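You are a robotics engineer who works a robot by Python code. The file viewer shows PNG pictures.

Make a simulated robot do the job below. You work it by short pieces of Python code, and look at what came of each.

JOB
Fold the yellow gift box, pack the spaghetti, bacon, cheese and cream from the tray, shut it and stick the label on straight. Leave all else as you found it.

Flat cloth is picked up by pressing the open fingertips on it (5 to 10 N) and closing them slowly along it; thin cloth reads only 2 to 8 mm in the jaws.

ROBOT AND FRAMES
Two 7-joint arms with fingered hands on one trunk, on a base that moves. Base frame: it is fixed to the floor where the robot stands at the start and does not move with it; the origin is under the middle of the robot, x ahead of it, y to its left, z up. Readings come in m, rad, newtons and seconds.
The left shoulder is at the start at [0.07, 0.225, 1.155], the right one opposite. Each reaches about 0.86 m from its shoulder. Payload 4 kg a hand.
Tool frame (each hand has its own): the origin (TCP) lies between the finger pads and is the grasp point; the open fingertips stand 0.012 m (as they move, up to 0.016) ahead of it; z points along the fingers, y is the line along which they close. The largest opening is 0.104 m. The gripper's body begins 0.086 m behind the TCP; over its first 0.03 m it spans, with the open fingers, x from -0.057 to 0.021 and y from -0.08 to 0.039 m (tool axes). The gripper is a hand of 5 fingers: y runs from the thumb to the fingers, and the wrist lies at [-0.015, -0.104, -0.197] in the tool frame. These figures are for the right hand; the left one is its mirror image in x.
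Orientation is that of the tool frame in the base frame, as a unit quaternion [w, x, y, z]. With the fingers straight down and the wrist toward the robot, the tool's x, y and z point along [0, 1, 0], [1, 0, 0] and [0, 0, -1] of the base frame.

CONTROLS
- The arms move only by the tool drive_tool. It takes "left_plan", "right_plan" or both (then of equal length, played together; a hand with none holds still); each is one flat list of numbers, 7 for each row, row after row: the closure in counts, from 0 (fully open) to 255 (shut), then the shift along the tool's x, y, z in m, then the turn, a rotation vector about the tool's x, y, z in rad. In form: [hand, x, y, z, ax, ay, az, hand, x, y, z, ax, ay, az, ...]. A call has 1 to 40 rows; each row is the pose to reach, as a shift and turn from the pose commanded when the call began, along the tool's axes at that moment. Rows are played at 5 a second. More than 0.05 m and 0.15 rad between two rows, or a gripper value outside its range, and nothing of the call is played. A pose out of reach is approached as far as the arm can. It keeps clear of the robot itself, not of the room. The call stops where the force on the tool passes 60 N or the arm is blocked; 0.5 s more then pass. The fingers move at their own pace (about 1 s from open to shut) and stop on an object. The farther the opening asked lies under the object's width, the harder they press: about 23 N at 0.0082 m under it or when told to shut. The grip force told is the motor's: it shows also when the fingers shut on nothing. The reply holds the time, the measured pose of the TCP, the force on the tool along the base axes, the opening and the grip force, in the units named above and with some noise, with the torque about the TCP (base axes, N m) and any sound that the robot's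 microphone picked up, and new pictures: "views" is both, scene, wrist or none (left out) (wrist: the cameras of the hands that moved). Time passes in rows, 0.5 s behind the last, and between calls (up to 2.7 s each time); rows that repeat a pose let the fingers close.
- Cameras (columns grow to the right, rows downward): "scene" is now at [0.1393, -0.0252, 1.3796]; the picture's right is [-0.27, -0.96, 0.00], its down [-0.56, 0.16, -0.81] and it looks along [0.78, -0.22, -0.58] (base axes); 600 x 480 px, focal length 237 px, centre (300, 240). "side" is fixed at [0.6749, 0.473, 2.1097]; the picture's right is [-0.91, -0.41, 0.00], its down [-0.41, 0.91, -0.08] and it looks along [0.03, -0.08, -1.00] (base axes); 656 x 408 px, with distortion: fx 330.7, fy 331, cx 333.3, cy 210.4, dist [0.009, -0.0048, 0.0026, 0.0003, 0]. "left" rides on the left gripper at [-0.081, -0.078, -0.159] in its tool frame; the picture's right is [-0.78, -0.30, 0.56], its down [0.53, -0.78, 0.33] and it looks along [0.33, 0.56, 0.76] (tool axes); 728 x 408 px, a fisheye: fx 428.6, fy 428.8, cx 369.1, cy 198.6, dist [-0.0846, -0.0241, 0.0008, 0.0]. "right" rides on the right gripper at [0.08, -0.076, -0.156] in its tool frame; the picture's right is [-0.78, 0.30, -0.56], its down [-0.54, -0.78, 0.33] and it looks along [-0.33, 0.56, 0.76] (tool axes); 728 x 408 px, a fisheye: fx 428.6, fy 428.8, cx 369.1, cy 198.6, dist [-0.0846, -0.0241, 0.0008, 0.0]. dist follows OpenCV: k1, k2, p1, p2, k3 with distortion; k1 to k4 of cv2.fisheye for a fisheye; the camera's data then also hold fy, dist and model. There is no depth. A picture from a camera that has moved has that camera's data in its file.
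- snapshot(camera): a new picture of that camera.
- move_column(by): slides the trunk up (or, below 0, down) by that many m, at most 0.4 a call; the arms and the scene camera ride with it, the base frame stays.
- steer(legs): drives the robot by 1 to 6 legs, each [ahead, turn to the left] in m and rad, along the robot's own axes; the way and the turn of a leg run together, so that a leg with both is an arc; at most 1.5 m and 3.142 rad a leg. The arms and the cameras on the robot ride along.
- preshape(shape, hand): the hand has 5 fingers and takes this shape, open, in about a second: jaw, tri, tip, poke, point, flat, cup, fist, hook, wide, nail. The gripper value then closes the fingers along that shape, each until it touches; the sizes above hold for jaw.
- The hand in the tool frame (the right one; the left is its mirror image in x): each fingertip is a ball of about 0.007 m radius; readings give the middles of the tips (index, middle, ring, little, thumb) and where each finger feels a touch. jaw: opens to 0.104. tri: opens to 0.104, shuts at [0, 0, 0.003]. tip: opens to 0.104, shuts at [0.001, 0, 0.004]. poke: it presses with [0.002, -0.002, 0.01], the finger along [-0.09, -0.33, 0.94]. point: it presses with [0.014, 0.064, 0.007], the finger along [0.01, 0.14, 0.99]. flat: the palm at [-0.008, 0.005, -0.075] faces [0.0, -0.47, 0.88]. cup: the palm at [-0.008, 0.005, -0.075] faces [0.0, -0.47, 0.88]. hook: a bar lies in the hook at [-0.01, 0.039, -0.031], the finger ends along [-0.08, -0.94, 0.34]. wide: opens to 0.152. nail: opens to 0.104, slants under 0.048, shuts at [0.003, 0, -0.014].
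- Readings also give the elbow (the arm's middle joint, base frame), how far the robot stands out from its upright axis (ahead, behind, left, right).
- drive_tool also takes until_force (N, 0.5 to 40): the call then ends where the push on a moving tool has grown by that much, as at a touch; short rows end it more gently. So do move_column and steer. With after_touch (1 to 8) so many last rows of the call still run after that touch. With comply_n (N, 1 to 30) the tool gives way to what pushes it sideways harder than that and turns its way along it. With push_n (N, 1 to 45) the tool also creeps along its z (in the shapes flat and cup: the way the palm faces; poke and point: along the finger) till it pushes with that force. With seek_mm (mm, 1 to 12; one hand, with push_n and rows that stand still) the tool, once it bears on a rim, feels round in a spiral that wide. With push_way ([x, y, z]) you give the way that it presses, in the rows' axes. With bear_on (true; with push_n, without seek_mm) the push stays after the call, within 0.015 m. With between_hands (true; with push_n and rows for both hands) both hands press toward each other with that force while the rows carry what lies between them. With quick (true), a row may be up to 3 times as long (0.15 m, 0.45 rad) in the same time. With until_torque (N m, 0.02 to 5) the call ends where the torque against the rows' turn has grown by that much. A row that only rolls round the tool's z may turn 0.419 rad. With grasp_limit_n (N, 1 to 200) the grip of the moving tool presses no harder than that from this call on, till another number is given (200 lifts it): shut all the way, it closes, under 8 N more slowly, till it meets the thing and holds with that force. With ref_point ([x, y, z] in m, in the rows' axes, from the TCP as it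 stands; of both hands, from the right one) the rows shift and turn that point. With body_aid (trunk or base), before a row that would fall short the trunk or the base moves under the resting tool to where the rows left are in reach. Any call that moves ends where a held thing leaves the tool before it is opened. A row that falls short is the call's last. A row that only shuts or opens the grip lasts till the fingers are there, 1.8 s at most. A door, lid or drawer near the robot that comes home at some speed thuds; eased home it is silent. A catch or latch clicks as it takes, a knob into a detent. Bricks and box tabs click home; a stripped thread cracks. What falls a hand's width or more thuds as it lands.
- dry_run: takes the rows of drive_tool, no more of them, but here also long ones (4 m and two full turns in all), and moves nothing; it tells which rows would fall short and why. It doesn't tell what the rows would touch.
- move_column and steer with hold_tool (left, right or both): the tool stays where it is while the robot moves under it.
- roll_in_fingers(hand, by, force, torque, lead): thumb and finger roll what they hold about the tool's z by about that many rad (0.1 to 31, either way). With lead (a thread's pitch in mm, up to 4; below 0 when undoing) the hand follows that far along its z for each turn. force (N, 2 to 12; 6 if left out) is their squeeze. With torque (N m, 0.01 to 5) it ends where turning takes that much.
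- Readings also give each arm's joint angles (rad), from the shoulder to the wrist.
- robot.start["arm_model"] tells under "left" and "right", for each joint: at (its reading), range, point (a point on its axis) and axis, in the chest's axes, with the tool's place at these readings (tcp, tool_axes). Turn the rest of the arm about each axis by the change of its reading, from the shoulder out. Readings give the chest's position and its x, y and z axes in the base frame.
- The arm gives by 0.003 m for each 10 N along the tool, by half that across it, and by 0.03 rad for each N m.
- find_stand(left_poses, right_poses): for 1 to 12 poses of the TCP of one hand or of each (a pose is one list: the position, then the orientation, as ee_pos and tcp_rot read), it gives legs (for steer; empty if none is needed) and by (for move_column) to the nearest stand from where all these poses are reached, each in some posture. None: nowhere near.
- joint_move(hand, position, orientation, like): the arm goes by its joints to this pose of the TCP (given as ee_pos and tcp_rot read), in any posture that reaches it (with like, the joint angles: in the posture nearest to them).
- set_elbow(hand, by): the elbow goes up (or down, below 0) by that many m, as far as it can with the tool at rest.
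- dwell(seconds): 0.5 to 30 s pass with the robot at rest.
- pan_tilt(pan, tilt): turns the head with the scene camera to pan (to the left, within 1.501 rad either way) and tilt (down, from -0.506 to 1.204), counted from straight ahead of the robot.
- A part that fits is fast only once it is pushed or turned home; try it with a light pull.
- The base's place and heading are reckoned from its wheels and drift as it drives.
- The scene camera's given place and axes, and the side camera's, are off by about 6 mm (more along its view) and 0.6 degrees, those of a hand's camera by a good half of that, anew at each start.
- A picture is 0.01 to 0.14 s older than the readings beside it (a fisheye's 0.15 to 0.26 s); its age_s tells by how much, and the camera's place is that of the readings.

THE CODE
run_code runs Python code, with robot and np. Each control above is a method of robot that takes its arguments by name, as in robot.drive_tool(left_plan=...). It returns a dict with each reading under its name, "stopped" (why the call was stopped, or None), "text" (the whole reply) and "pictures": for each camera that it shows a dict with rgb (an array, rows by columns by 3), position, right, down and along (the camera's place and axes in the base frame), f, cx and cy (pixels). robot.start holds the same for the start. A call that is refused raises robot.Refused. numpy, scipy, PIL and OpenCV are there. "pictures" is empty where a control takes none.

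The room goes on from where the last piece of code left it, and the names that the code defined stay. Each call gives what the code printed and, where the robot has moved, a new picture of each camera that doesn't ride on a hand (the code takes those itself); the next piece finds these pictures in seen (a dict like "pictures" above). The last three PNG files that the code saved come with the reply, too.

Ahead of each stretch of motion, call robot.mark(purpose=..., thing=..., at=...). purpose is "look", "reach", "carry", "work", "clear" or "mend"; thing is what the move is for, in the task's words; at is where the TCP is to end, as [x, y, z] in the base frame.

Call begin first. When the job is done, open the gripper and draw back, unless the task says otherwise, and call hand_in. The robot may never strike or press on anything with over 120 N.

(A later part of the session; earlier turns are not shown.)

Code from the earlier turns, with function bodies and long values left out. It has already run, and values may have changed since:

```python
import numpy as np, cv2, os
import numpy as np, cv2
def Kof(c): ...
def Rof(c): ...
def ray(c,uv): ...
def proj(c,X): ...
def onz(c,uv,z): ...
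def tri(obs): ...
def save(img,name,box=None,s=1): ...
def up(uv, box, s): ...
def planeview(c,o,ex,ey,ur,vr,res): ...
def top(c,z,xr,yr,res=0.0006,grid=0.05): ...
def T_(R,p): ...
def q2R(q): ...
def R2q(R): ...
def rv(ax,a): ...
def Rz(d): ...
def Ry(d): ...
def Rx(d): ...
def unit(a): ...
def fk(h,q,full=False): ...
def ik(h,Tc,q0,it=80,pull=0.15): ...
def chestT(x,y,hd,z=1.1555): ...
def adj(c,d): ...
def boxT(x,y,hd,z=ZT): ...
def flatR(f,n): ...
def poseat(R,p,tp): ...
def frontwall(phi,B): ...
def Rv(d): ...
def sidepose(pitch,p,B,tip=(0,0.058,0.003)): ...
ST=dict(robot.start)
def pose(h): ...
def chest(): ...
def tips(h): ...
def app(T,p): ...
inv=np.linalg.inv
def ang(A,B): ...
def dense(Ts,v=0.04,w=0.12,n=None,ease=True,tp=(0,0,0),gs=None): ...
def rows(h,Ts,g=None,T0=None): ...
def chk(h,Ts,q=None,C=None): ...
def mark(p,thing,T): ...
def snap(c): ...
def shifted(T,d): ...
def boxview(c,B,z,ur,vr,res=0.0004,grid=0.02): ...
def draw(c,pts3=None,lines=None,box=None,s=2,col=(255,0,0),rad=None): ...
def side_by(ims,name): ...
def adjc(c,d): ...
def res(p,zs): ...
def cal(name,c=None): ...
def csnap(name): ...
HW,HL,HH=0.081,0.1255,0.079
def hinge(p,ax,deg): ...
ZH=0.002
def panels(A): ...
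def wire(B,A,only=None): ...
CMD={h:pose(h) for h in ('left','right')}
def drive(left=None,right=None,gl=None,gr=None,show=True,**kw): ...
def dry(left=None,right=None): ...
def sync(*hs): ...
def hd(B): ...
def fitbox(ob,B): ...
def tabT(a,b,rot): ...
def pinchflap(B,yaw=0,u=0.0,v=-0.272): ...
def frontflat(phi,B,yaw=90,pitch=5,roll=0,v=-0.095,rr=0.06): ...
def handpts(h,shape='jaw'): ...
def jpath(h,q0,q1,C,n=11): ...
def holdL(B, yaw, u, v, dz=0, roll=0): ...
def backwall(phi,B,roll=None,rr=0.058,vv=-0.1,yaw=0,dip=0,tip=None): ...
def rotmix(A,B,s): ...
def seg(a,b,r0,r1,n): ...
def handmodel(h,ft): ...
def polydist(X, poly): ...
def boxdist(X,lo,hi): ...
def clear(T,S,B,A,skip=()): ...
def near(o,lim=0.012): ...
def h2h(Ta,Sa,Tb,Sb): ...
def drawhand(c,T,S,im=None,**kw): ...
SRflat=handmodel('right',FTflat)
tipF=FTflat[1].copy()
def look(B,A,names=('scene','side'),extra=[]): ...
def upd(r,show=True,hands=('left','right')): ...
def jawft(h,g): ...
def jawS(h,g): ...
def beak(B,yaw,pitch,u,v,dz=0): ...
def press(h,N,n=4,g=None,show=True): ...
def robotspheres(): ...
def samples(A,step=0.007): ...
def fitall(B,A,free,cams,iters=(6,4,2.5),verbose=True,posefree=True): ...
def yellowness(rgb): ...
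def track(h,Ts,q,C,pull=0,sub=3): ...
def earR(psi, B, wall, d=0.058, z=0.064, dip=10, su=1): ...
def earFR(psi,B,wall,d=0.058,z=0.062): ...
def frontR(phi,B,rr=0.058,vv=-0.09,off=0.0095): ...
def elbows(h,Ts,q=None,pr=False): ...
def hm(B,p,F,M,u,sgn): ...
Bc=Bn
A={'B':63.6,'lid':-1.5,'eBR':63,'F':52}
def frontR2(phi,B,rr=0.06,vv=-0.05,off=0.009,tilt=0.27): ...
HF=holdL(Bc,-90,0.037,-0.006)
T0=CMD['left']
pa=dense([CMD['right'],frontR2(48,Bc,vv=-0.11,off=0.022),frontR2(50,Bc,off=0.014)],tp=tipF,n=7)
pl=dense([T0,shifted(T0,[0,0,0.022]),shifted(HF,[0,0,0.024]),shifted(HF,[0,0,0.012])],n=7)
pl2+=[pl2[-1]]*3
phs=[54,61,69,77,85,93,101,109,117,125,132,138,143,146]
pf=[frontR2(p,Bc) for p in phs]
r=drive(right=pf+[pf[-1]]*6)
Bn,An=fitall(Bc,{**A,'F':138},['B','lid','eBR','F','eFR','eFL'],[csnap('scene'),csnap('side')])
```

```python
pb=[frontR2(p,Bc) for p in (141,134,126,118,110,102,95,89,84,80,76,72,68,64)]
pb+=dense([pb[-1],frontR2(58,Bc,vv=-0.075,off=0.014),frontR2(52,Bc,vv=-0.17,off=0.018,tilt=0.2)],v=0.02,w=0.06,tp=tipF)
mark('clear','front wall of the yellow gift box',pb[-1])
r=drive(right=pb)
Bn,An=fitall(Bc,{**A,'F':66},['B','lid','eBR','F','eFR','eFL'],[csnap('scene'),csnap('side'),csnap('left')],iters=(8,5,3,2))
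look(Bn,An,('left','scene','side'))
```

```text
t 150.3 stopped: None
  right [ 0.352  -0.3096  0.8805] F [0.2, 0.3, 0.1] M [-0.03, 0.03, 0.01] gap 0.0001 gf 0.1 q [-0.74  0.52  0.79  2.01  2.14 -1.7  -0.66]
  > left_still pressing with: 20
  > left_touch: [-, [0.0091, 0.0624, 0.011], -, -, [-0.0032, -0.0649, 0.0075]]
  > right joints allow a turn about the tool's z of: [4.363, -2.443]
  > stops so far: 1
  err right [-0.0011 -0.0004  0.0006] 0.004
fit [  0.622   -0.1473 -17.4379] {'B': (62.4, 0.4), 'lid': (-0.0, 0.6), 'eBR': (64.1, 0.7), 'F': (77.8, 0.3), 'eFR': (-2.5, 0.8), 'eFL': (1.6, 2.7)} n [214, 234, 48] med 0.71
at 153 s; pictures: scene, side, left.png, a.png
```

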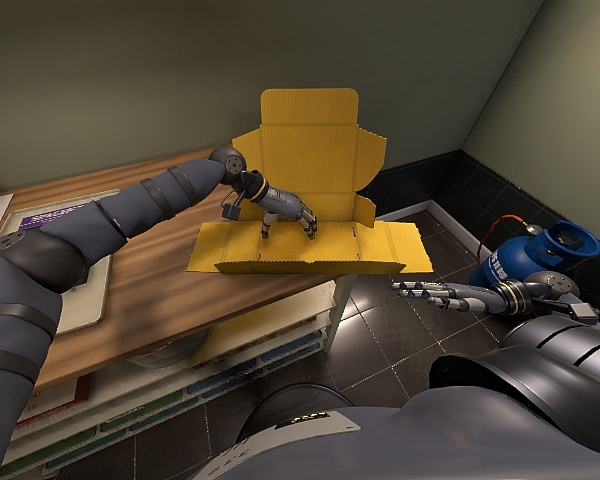

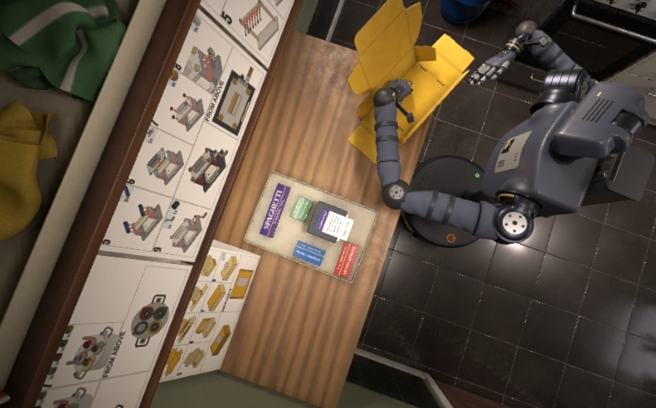

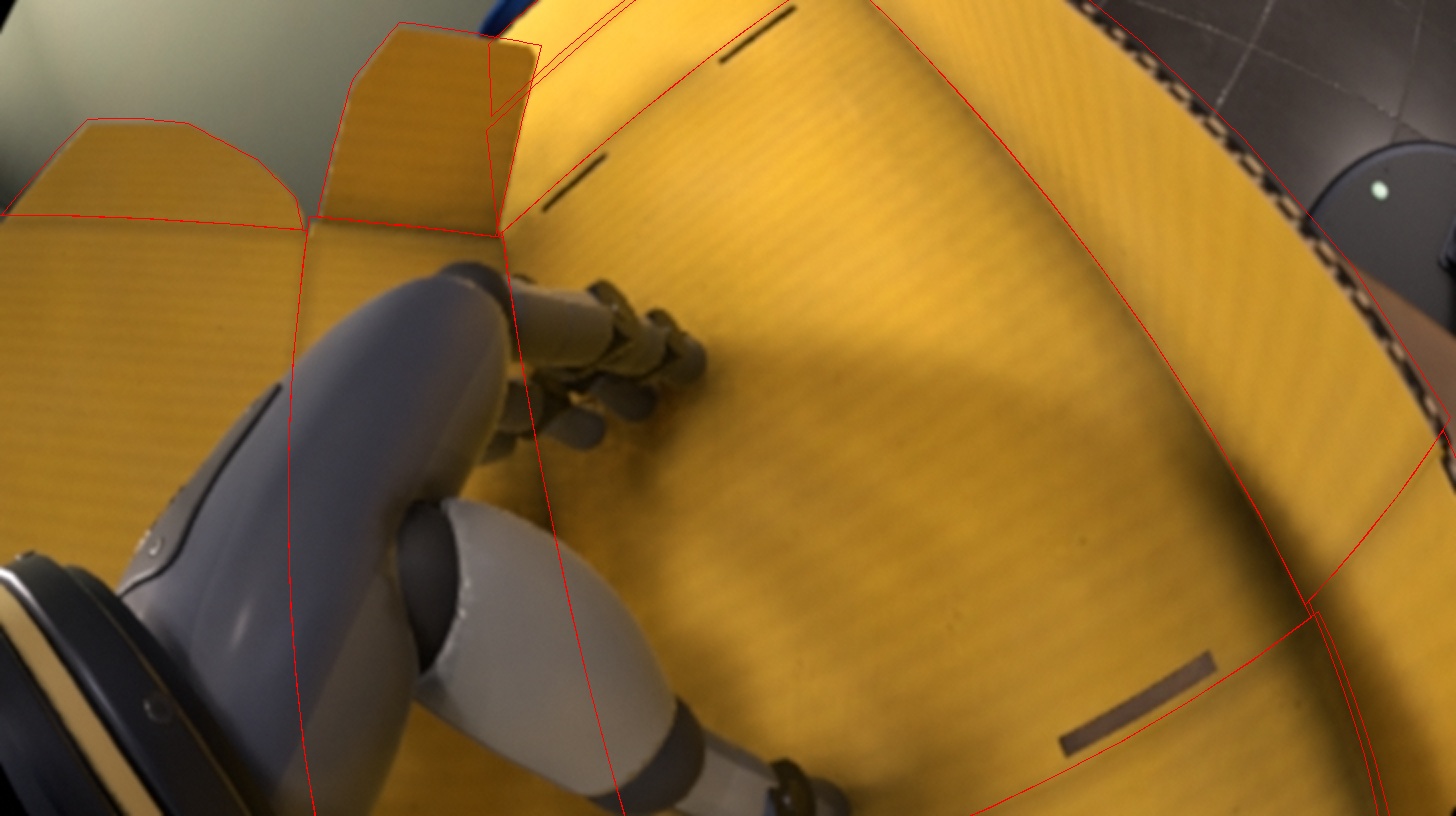

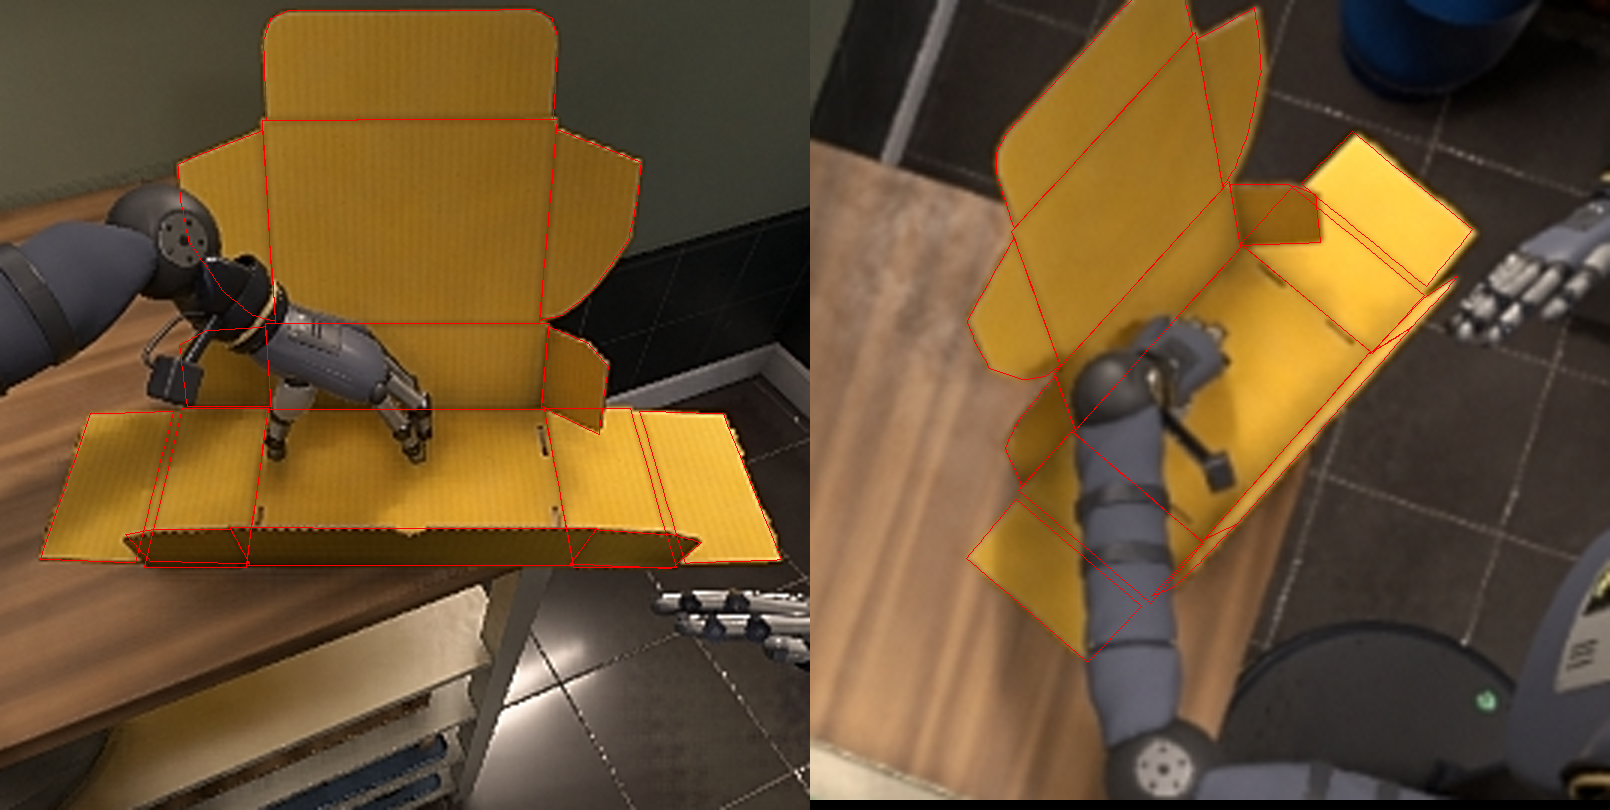

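```python
Bc=Bn; A={'B':63,'lid':-1,'eBR':63,'F':78}
def earFR(psi,B,wall,d=0.056,z=0.058):
    a=np.radians(wall); r=np.array([-np.cos(a),0,np.sin(a)]); n=np.array([np.sin(a),0,np.cos(a)]); p=np.radians(psi); vv=np.array([0,1.,0])
    e=-vv*np.cos(p)+n*np.sin(p); ne=vv*np.sin(p)+n*np.cos(p)
    X=np.array([-HW,-0.1225,ZH])+d*e-0.0095*ne; X=X+r*(z-X[2])/r[2]
    return B@poseat(flatR([0.3-0.0028*psi,0.96,-0.2],[-1,0,-0.1]),X,tipF)
psis=[0,12,24,36,48,60,72,84,96,108,120,130,137,140]
walls=np.interp(psis,[0,40,60,90,140],[78,88,85,77,66])
pe=[earFR(p,Bc,w) for p,w in zip(psis,walls)]
SL=handmodel('left',ST['left_fingertips'])
pa=dense([CMD['right'],shifted(pe[0],Bc[:3,:3]@[-0.004,0,0])],tp=tipF,v=0.02,w=0.12,ease=False)
for p,w,T in zip(psis,walls,pe): print(p,app(inv(Bc)@T,tipF).round(3),near(clear(T,SRflat,Bc,{**A,'F':w,'eFR':p})),h2h(T,SRflat,pose('left'),SL).round(3))
print(len(pa)); elbows('right',pa+pe); dry(right=pa+pe)
```

```text
0 [-0.103 -0.178  0.058] eFR:-0(10) 0.198
12 [-0.087 -0.179  0.058] eFR:1(9) 0.191
24 [-0.073 -0.178  0.058] eFR:1(9) iR:12(27) 0.182
36 [-0.059 -0.173  0.058] eFR:1(9) iR:12(27) 0.172
48 [-0.049 -0.167  0.058] eFR:1(9) iR:12(27) 0.163
60 [-0.042 -0.159  0.058] eFR:1(9) oR:12(27) 0.153
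72 [-0.038 -0.149  0.058] eFR:1(9) oR:12(27) 0.142
84 [-0.036 -0.138  0.058] eFR:1(9) oR:12(27) 0.131
96 [-0.037 -0.126  0.058] eFR:1(9) oR:12(27) 0.121
108 [-0.039 -0.114  0.058] eFR:1(9) oR:12(27) 0.111
120 [-0.044 -0.103  0.058] eFR:1(9) oR:12(27) 0.103
130 [-0.051 -0.094  0.058] eFR:1(9) oR:12(27) 0.099
137 [-0.056 -0.088  0.058] eFR:1(9) oR:12(27) 0.098
140 [-0.059 -0.086  0.058] eFR:1(9) oR:12(27) floor:12(27) 0.097
6
right elbow end [ 0.234 -0.512  0.992] forearm-table [278, 280, 282, 283, 285, 287, 286, 283, 278, 273, 267, 260, 252, 242, 232, 222, 211, 202, 196, 193] q [-0.11  1.06  0.05  1.78  2.41 -1.65  0.03] m 0.35
dry: every row is in reach
right fingertips at the last pose, as now bent (base frame): [[0.531, -0.216, 0.962], [0.54, -0.211, 0.938], [0.538, -0.225, 0.918], [0.53, -0.254, 0.902], [0.527, -0.255, 1.0]]
at 155 s; pictures: scene, side
```

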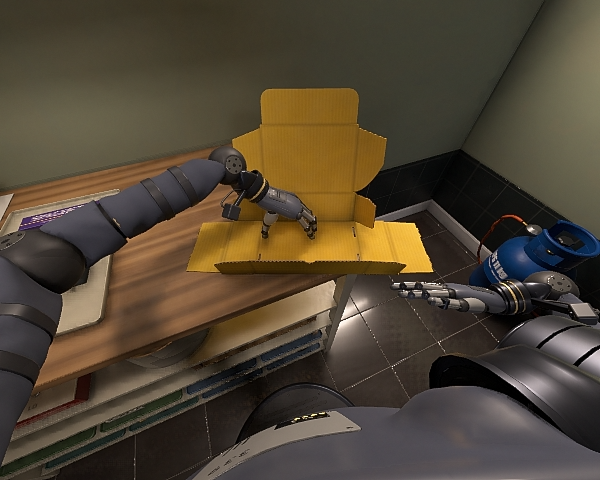

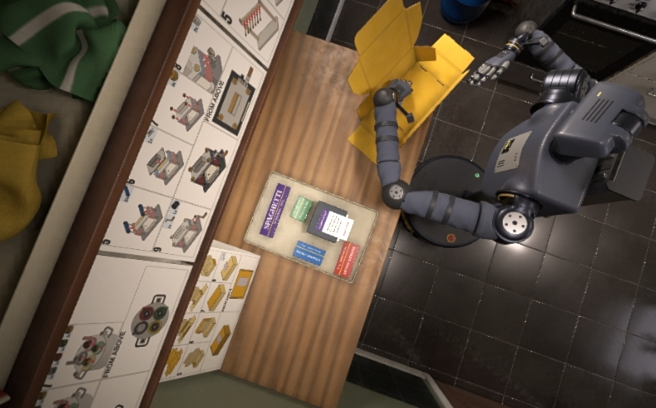

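```python
mark('work','front right ear of the yellow gift box',pe[-1])
r=drive(right=pa+pe)
Bn,An=fitall(Bc,{**A,'F':68,'eFR':138},['F'],[csnap('scene'),csnap('side')],posefree=False)
look(Bc,An,('left',)); os.rename('left.png','b.png')
Tr=shifted(earFR(80,Bc,78),Bc[:3,:3]@[0.0,-0.07,0.004])
pb=dense([CMD['right'],earFR(120,Bc,72),earFR(96,Bc,77),earFR(72,Bc,78),Tr],tp=tipF,v=0.018)
mark('clear','front right ear of the yellow gift box',Tr)
r=drive(right=pb)
Bn,An=fitall(Bc,{**A,'F':75,'eFR':77},['B','lid','eBR','F','eFR','eFL'],[csnap('scene'),csnap('side'),csnap('right')],iters=(8,5,3,2))
look(Bn,An,('right','scene','side'))
```

```text
t 159.9 stopped: None
  right [ 0.4565 -0.2757  0.9604] F [-0.5, -0.6, -0.4] M [0.03, -0.01, -0.02] gap 0.0001 gf 0.0 q [-0.13  1.12  0.01  1.78  2.45 -1.61 -0.02]
  > left_still pressing with: 20
  > left_touch: [-, [0.009, 0.0622, 0.0108], -, -, [-0.0027, -0.0642, 0.0074]]
  > right_touch: [-, [-0.0113, 0.1114, -0.0192], -, -, -]
  > right joints allow a turn about the tool's z of: [2.793, -1.222]
  > stops so far: 1
  err right [-0.0016  0.0007  0.0001] 0.008
fit [  0.6219  -0.1473 -17.4511] {'F': (74.5, 0.3)} n [183, 205] med 0.82
t 162.9 stopped: None
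  right [ 0.4273 -0.3895  0.9632] F [0.1, -1.3, 0.1] M [0.02, -0.03, 0.0] gap 0.0001 gf 0.0 q [-0.56  1.13  0.52  1.59  2.5  -1.8  -0.16]
  > left_still pressing with: 20
  > left_touch: [-, [0.0095, 0.0616, 0.0123], -, -, [-0.0032, -0.0649, 0.0066]]
  > right joints allow a turn about the tool's z of: [3.142, -0.698]
  > stops so far: 1
  err right [-0.0022 -0.0019  0.0012] 0.004
fit [  0.6216  -0.1471 -17.6471] {'B': (63.4, 0.5), 'lid': (-1.5, 0.7), 'eBR': (63.2, 1.0), 'F': (69.4, 0.3), 'eFR': (73.3, 5.9), 'eFL': (-2.8, 0.6)} n [189, 221, 113] med 0.55
at 166 s; pictures: scene, side, b.png, right.png, a.png
```

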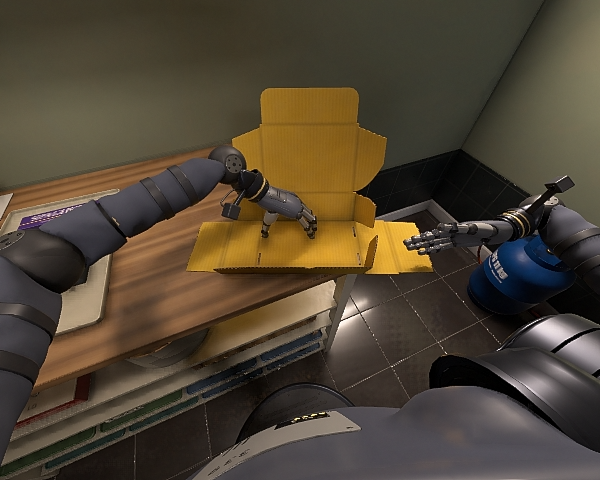

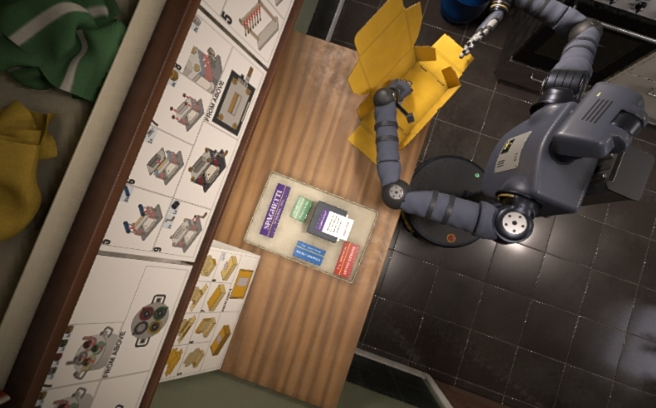

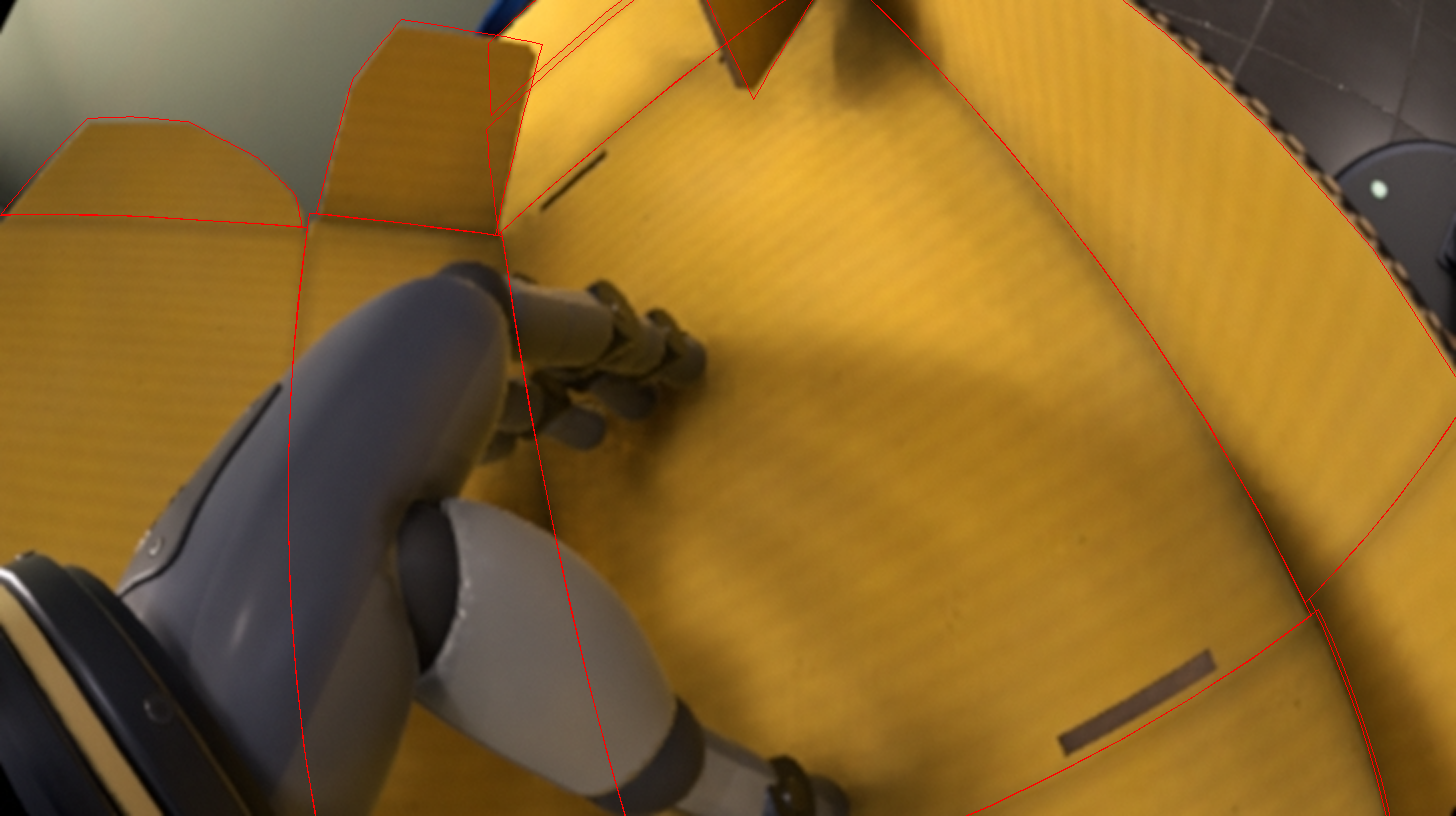

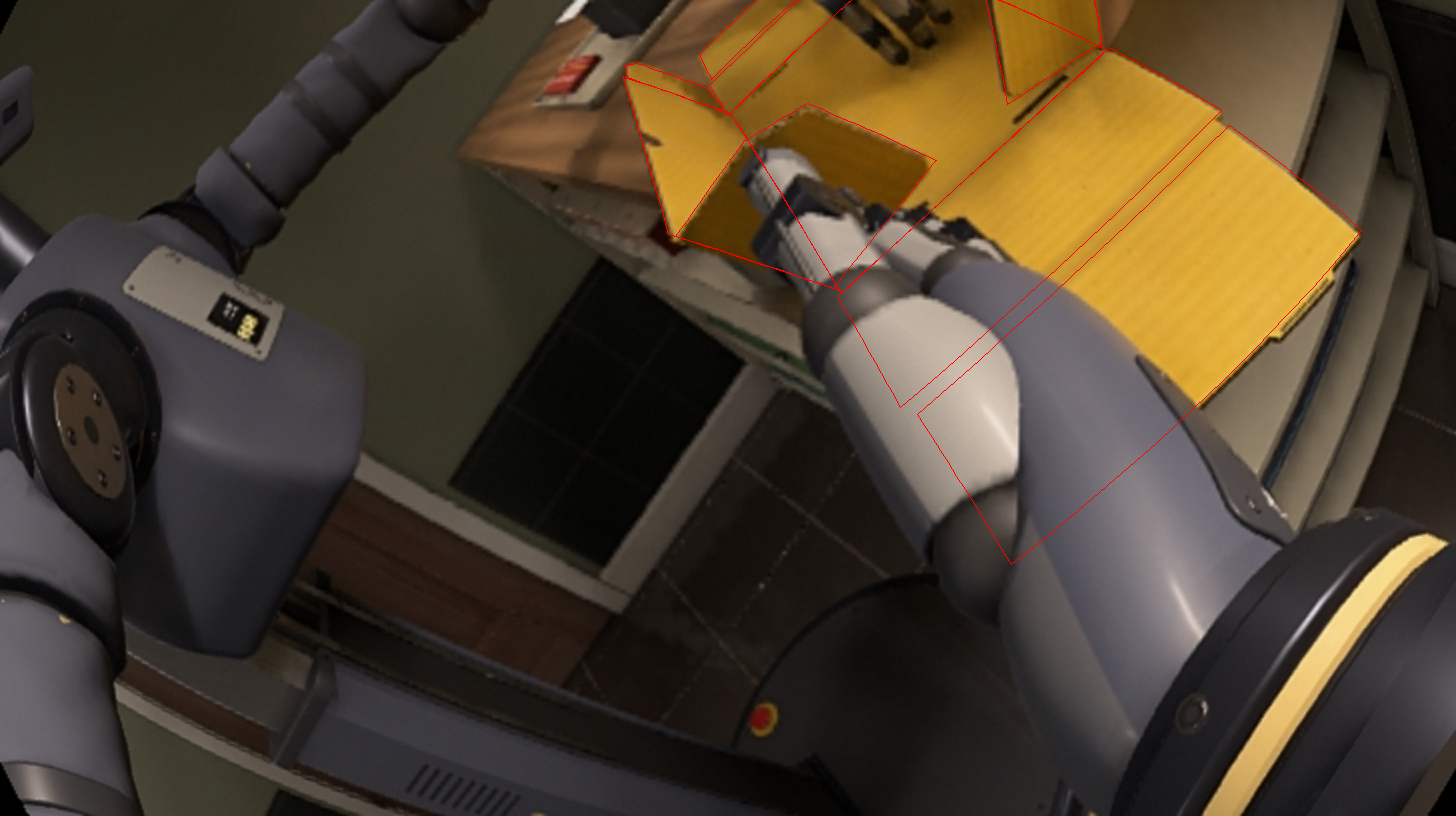

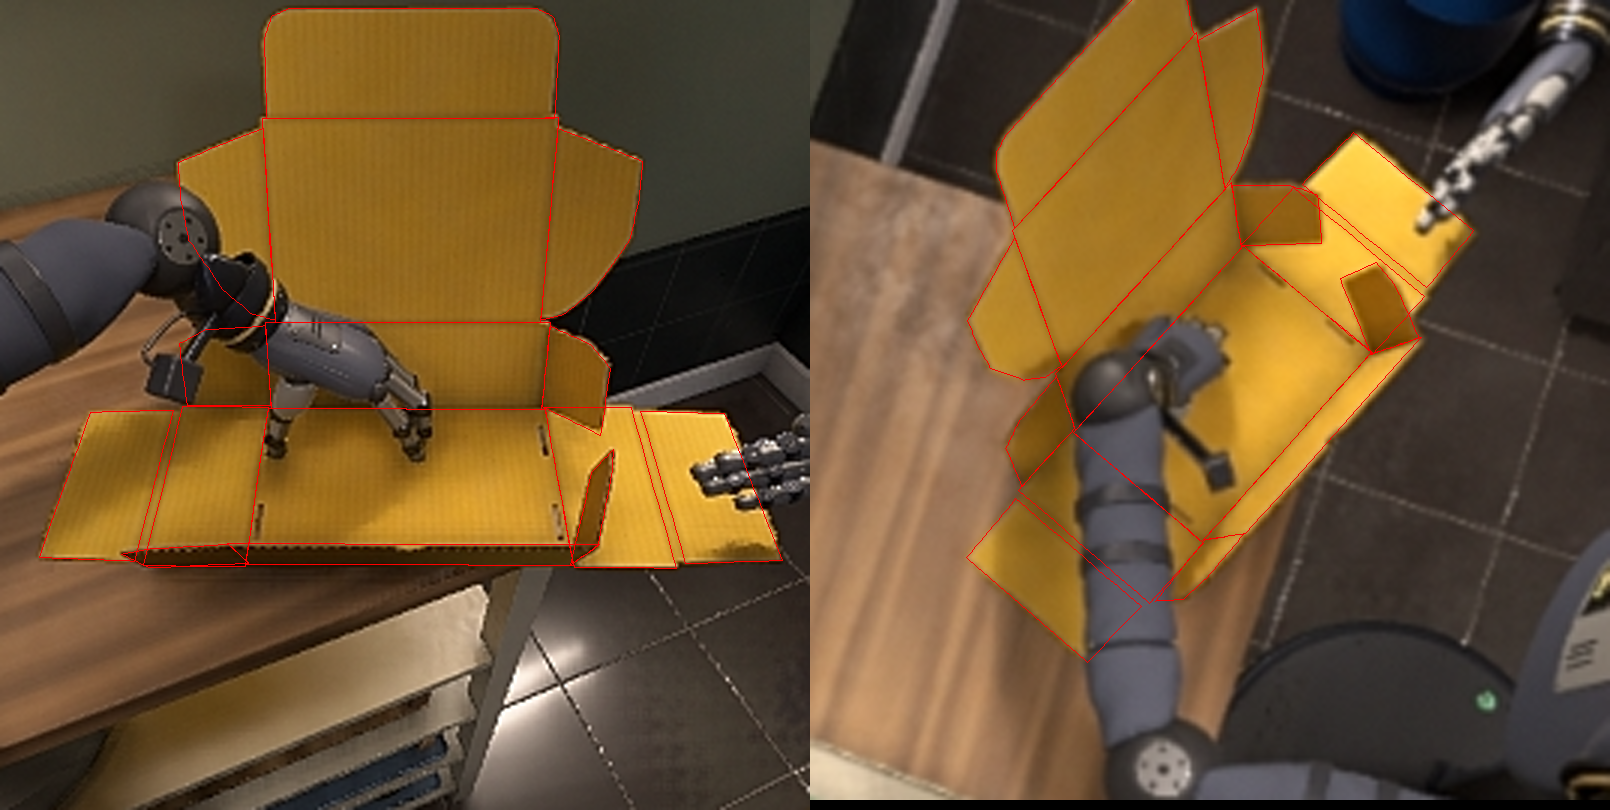

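```python
Bc=Bn
print(An, hd(Bc), Bc[:3,3])
look(Bc,An,('scene','side','right'))
c=csnap('scene'); save(c['rgb'],'full.png',s=2)
print(ST['text'])
```

```text
{'B': np.float64(63.394950977142635), 'lid': np.float64(-1.4639052891003477), 'eBR': np.float64(63.16171500432243), 'F': np.float64(69.39979223305424), 'eFR': np.float64(73.28301757750559), 'eFL': np.float64(-2.80300189777306)} -17.647088609366392 [ 0.6216 -0.1471  0.8805]
time: 162.9
left_ee_pos: [0.662, -0.105, 0.8916]
left_tcp_rot: [0.017, 0.988, -0.152, -0.001]
left_ft_force: [1.7, 1.5, 20.3]
left_still pressing with: 20
left_torque: [-0.28, 0.0, 0.07]
left_finger_gap: 0.093
left_grasp_force: 0.1
left_shape: jaw
left_fingertips: [[-0.0076, 0.0586, 0.0026], [0.0111, 0.0589, 0.004], [0.0282, 0.0593, 0.0004], [0.0428, 0.0569, -0.0192], [-0.0004, -0.0587, 0.0008]]
left_touch: [-, [0.0095, 0.0616, 0.0123], -, -, [-0.0032, -0.0649, 0.0066]]
left_joint angles: [1.374, 0.175, -1.485, 1.29, 1.883, -1.098, -0.899]
left_elbow: [0.5555, 0.2645, 1.0891]
right_ee_pos: [0.4273, -0.3895, 0.9632]
right_tcp_rot: [-0.593, 0.363, 0.683, 0.223]
right_ft_force: [0.1, -1.3, 0.1]
right_torque: [0.02, -0.03, 0.0]
right_finger_gap: 0.0001
right_grasp_force: 0.0
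right_shape: flat
right_fingertips: [[0.0109, 0.093, -0.0212], [-0.0105, 0.1058, -0.0204], [-0.0328, 0.0981, -0.0232], [-0.0539, 0.0739, -0.0327], [0.0408, 0.0561, -0.0471]]
right_joint angles: [-0.562, 1.126, 0.517, 1.592, 2.505, -1.798, -0.157]
right_elbow: [0.1748, -0.5282, 1.0297]
right joints allow a turn about the tool's z of: [3.142, -0.698]
trunk travel left (down, up): [-0.649, 0.291]
robot x, y, heading: [0.1633, 0.0007, 0.003]
stands out: [0.605, 0.27, 0.331, 0.653]
chest position: [0.1607, 0.0007, 1.1536]
chest axes: [[1.0, 0.0029, 0.0017], [-0.0029, 1.0, -0.0006], [-0.0017, 0.0006, 1.0]]
head pan, tilt: [-0.3, 0.901]
stops so far: 1
at 170 s; pictures: right.png, a.png, full.png
```

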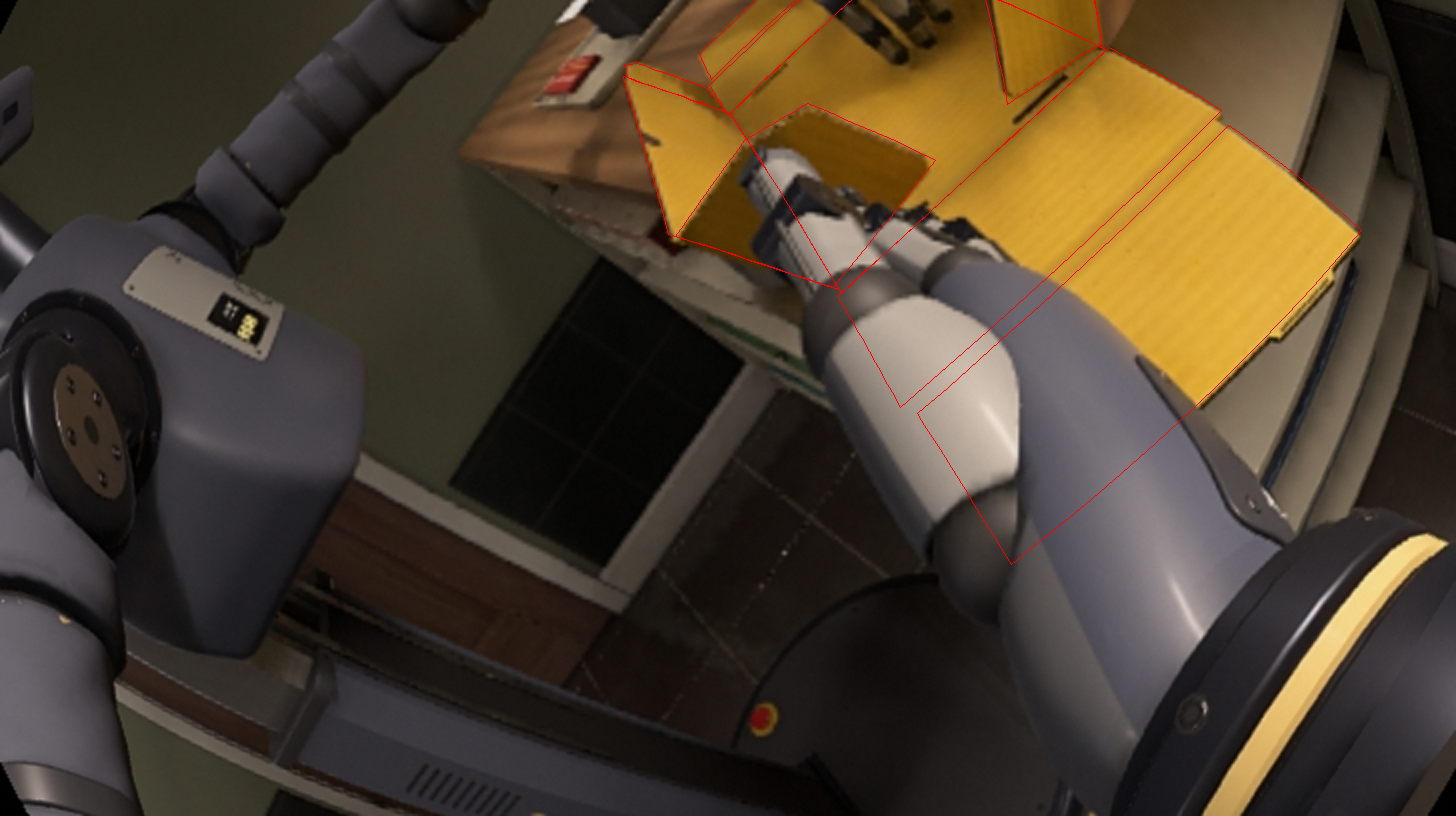

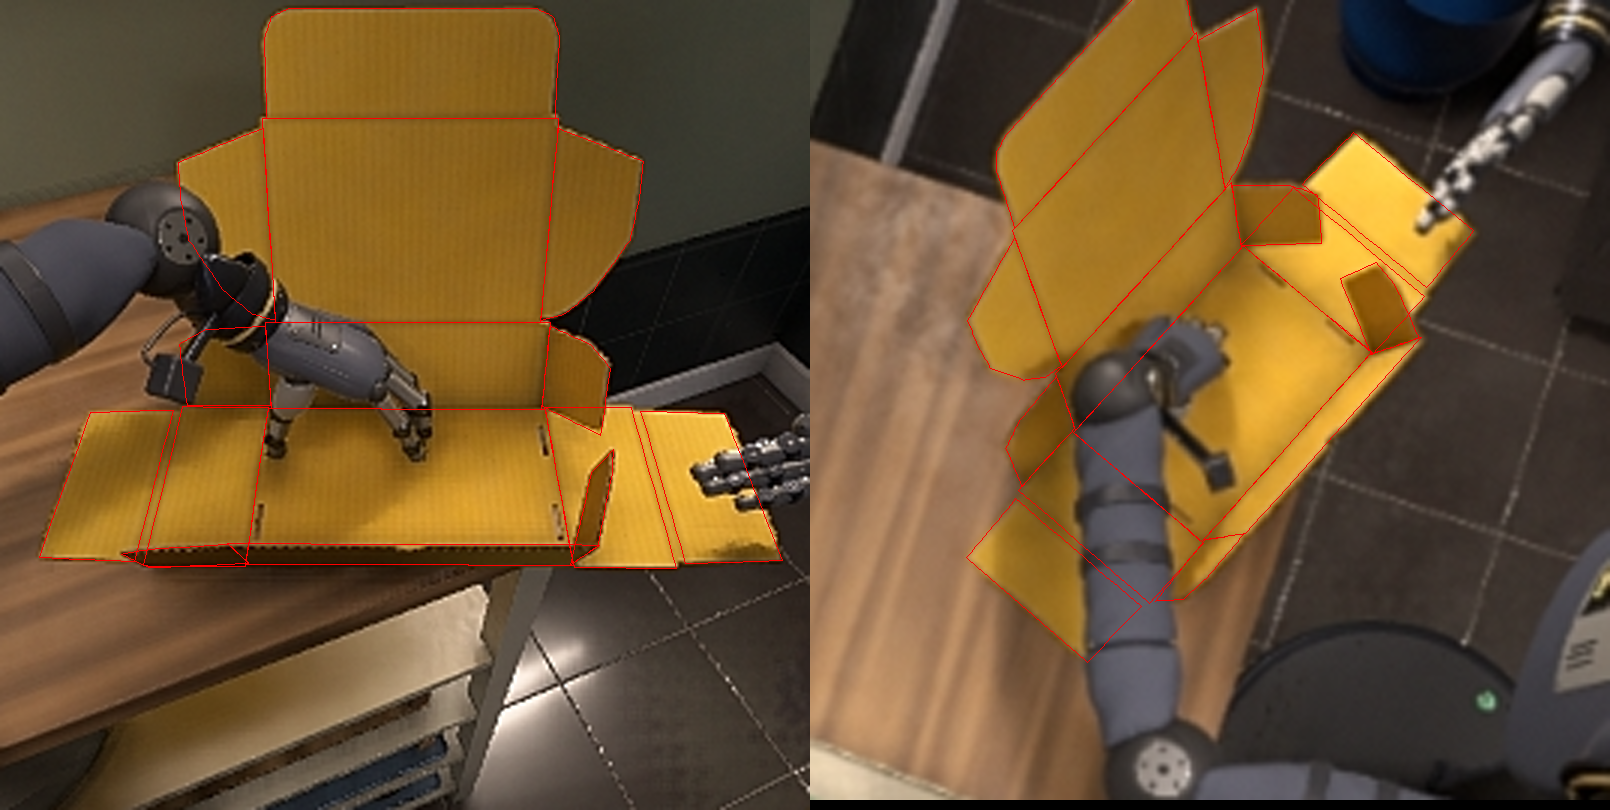

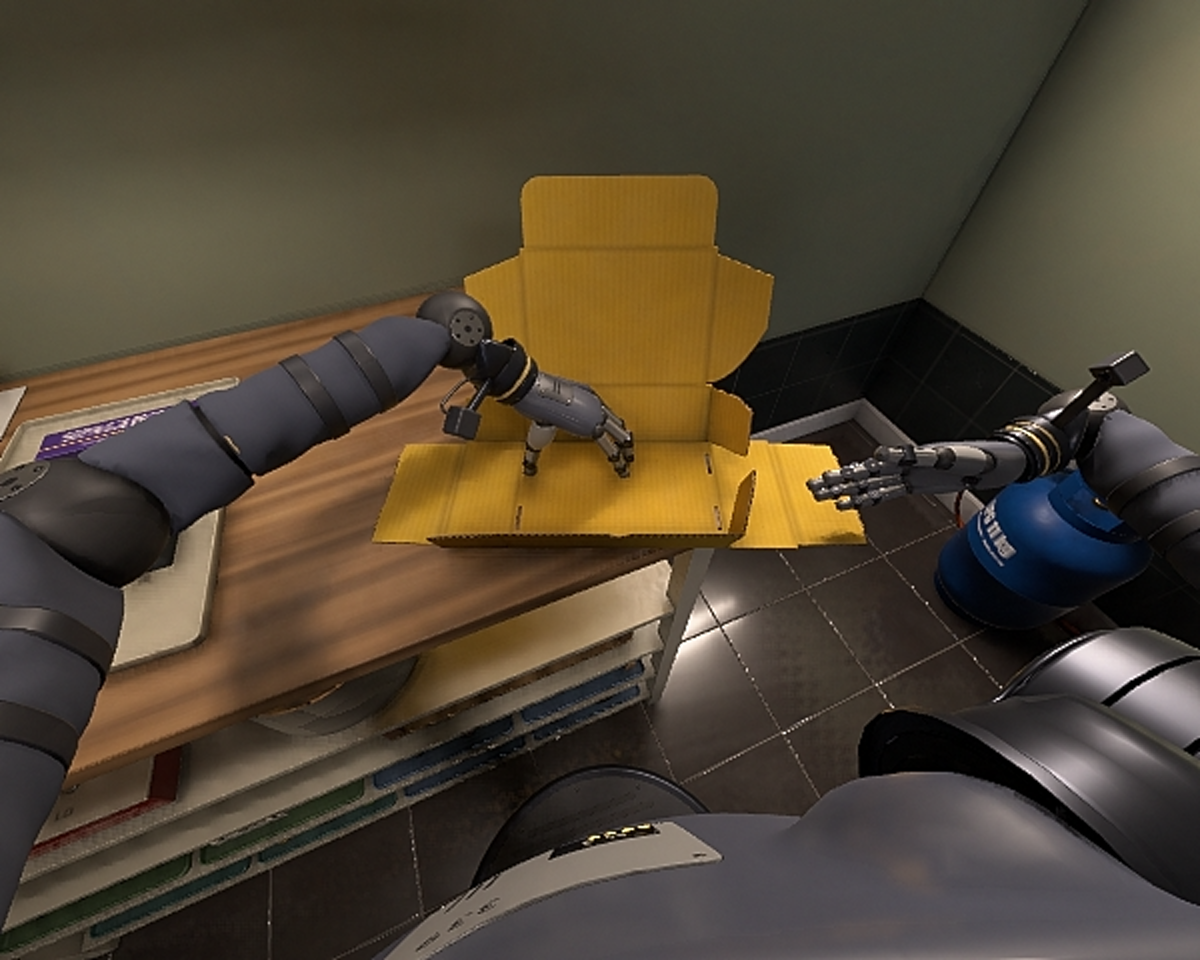

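```python
import time
D=np.pi/180
EP=np.array([[0.0765,0.003],[0.0765,0.03],[0.0765,0.06],[0.0645,0.066],[0.0525,0.0725],[0.04,0.0733],[0.028,0.0741],[0.016,0.075],[0.005,0.0757]]) # t,s
EP=EP-np.array([[0.001,-0.001],[0.001,0],[0.001,0.001],[0.0005,0.0015],[0,0.0017],[0,0.0017],[0,0.0017],[0,0.0017],[0,0.0017]])
def simflap(path,mu,W0,steps=6000,kc=1e4,hold=None,rec=12):
    # path(s)->(o,phi) arrays [n]; W0 [n,2]; q: W(2),e(2),o,a,b
    n=len(mu); q=np.zeros((n,7)); q[:,:2]=W0*D; q[:,2]=73*D; q[:,3]=63*D; q[:,4]=20*D; q[:,5:]=8*D
    rest=np.zeros((n,7)); rest[:,:4]=np.array([74,74.5,70,60])*D
    k=np.array([.23,.23,.069,.069,.156,.15,.15]); fr=k*4.5*D; Y=61*D
    m=np.array([.09**2,.09**2,.07**2,.07**2,.09**2,.03**2,.03**2])*kc*3; c=2*np.sqrt(m*k)*0.5
    v=np.zeros((n,7)); ft=np.zeros((n,2,len(EP),3,2)); t_,s_=EP.T; out=[]; Ls=np.array([0.078,0.008,0.0745]); hw=np.array([0.083,0.080,0.079]); Nmax=np.zeros(n)
    for it in range(steps):
        s=it/(steps-1); oc,pc=path(s)
        W=q[:,:2,None]; e=q[:,2:4,None]; cW,sW,ce,se=np.cos(W),np.sin(W),np.cos(e),np.sin(e)
        U=s_*cW-t_*se*sW; Z=s_*sW+t_*se*cW; Wd=0.0034-t_*ce+0*Z   # U from the wall crease outward
        JW=np.stack([-Z,0*Z,U],-1); Je=np.stack([-t_*ce*sW,t_*se+0*Z,t_*ce*cW],-1)
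        an=np.cumsum(q[:,4:],1); d=np.stack([-np.cos(an),np.sin(an)],-1); P0=np.cumsum(d*Ls[None,:,None],1)-d*Ls[None,:,None]
        X=np.stack([Wd,Z],-1)[:,:,:,None,:]; rel=X-P0[:,None,None]; dd=d[:,None,None]; al=(rel*dd).sum(-1); nn=np.stack([dd[...,1],-dd[...,0]],-1); h=(rel*nn).sum(-1)
        act=(al>-0.001)&(al<Ls+0.001)&(h>-0.004)&((0.081+U)[...,None]<hw)
        N=np.where(act,np.maximum(0.0034-h,0),0)*kc
        # velocities
        Ve=JW*v[:,:2,None,None]+Je*v[:,2:4,None,None]
        Jf=np.stack([rel[...,1],-rel[...,0]],-1) # motion of the point by joint j (per rad)
        Vf=np.cumsum(Jf*v[:,None,None,4:,None],3)
        vt=np.stack([Ve[...,0][...,None]+0*al,((Ve[...,None,1:]-Vf)*dd).sum(-1)],-1)
        ft-=kc*0.5*vt; mag=np.linalg.norm(ft,axis=-1); lim=mu[:,None,None,None]*N; ft*=np.minimum(1,lim/(mag+1e-12))[...,None]
        F2=N[...,None]*nn+ft[...,1:]*dd; F3=np.concatenate([ft[...,:1],F2],-1).sum(3)
        tau=np.zeros((n,7)); tau[:,:2]=(F3*JW).sum((2,3)); tau[:,2:4]=(F3*Je).sum((2,3))
        Fc=np.cumsum(F2[:,:,:,::-1],3)[:,:,:,::-1]; tau[:,4:]=-(Fc*Jf).sum((1,2,4))
        rest=np.clip(rest,q-Y,q+Y); tau-=k*(q-rest); tau[:,1]-=0.059*np.cos(q[:,1]); tau[:,0]-=0.004*np.cos(q[:,0])
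        if hold is not None: tau[:,:2]+=hold*np.maximum(89*D-q[:,:2],0)*3
        tp=np.clip(6*(pc*D-an[:,2]),-1,1); tau[:,4]+=np.clip(8*(oc*D-q[:,4]),-1.5,1.5)+tp; tau[:,5:]+=tp[:,None]
        vv=v+(tau-c*v)/m; v=np.sign(vv)*np.maximum(abs(vv)-fr/m,0); q=q+v
        q[:,5:]=np.clip(q[:,5:],-0.3,135*D)
        Nmax=np.maximum(Nmax,N.sum((2,3)).max(1))
        if it%(steps//rec)==0 or it==steps-1: out.append(np.c_[q/D,N.sum((2,3)),tp])
    return np.array(out),Nmax
def mkpath(keys):
    keys=np.array(keys,float); sk=np.linspace(0,1,keys.shape[1])
    def f(s):
        j=min(int(s*(len(sk)-1)),len(sk)-2); a=(s-sk[j])/(sk[j+1]-sk[j]); x=keys[:,j]*(1-a)+keys[:,j+1]*a; return x[:,0],x[:,1]
    return f
paths={'upright':[(20,36),(90,110),(90,150),(90,180),(90,220),(90,265),(90,265)],
 'curl70':[(20,36),(65,120),(70,160),(72,185),(80,220),(90,265),(90,265)],
 'curl55':[(20,36),(55,120),(55,155),(75,160),(90,185),(90,230),(90,265)],
 'over105':[(20,36),(90,110),(105,150),(105,180),(95,210),(85,240),(90,265)],
 'over105b':[(20,36),(90,110),(108,160),(100,178),(80,185),(85,230),(90,265)]}
cases=[(p,mu,W) for p in paths for mu in (0.2,0.3,0.4) for W in ((69.4,63.4),(78,75))]
t0=time.time()
o,Nm=simflap(mkpath([paths[c_[0]] for c_ in cases]),np.array([c_[1] for c_ in cases]),np.array([c_[2] for c_ in cases]))
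print(time.time()-t0)
for j,c_ in enumerate(cases): print(c_,o[-1,j].round(0),round(Nm[j]))
```

```text
14.782997846603394
('upright', 0.2, (69.4, 63.4)) [ 83.  83.  90.  90.  90.  59. 114.   5.   5.   0.] 5
('upright', 0.2, (78, 75)) [ 83.  83.  90.  90.  90.  59. 114.   5.   5.   0.] 5
('upright', 0.3, (69.4, 63.4)) [ 79.  79.  91.  91.  90.  54. 118.  46.  49.   0.] 49
('upright', 0.3, (78, 75)) [ 79.  79.  90.  90.  90.  53. 119.  50.  55.   0.] 55
('upright', 0.4, (69.4, 63.4)) [ 72.  68.  96. 102.  92.  16.  76.  17.  73.   1.] 73
('upright', 0.4, (78, 75)) [133.  75.  88. 227.  84.  62.  66.  43.   0.   1.] 390
('curl70', 0.2, (69.4, 63.4)) [ 83.  83.  90.  90.  89.  67. 107.   3.   3.   0.] 8
('curl70', 0.2, (78, 75)) [ 83.  83.  90.  90.  89.  67. 107.   3.   3.   0.] 8
('curl70', 0.3, (69.4, 63.4)) [ 83.  83.  90.  90.  89.  66. 108.   3.   3.   0.] 11
('curl70', 0.3, (78, 75)) [ 83.  83.  90.  90.  89.  66. 108.   3.   3.   0.] 9
('curl70', 0.4, (69.4, 63.4)) [ 74.  71. 117. 120.  93.  29.  63.  15.  25.   1.] 30
('curl70', 0.4, (78, 75)) [ 76.  71. 113. 118.  93.  28.  65.   6.  34.   1.] 40
('curl55', 0.2, (69.4, 63.4)) [ 83.  83.  90.  90.  90.  59. 114.   5.   5.   0.] 5
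('curl55', 0.2, (78, 75)) [ 83.  83.  90.  90.  90.  59. 114.   5.   5.   0.] 5
('curl55', 0.3, (69.4, 63.4)) [ 80.  81.  91.  91.  90.  58. 114.  31.  30.   0.] 31
('curl55', 0.3, (78, 75)) [ 80.  80.  91.  91.  90.  56. 116.  40.  42.   0.] 42
('curl55', 0.4, (69.4, 63.4)) [ 73.  72. 112. 113.  93.  25.  69.  23.  28.   1.] 28
('curl55', 0.4, (78, 75)) [ 75.  72. 105. 113.  93.  24.  72.  13.  40.   1.] 40
('over105', 0.2, (69.4, 63.4)) [ 83.  83.  90.  90.  90.  63. 111.   4.   4.   0.] 63
('over105', 0.2, (78, 75)) [ 83.  83.  90.  90.  89.  63. 111.   4.   4.   0.] 62
('over105', 0.3, (69.4, 63.4)) [ 82.  82.  91.  91.  90.  62. 111.  10.  11.   0.] 57
('over105', 0.3, (78, 75)) [ 82.  82.  91.  91.  90.  62. 111.  10.  11.   0.] 61
('over105', 0.4, (69.4, 63.4)) [ 70.  68. 110. 109.  93.  21.  67.  23.  36.   1.] 45
('over105', 0.4, (78, 75)) [ 73.  70. 109. 110.  93.  22.  70.  17.  41.   1.] 48
('over105b', 0.2, (69.4, 63.4)) [ 83.  83.  90.  90.  89.  62. 111.   4.   4.   0.] 46
('over105b', 0.2, (78, 75)) [ 83.  83.  90.  90.  90.  62. 111.   4.   4.   0.] 28
('over105b', 0.3, (69.4, 63.4)) [ 83.  82.  91.  91.  90.  62. 111.   7.   8.   0.] 11
('over105b', 0.3, (78, 75)) [ 82.  82.  91.  91.  90.  62. 111.   8.   8.   0.] 38
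('over105b', 0.4, (69.4, 63.4)) [ 71.  69. 107. 109.  93.  22.  68.  21.  39.   1.] 39
('over105b', 0.4, (78, 75)) [ 75.  70.  96. 107.  92.  22.  72.   4.  57.   1.] 57
at 170 s; pictures: none, as the robot has not moved
```

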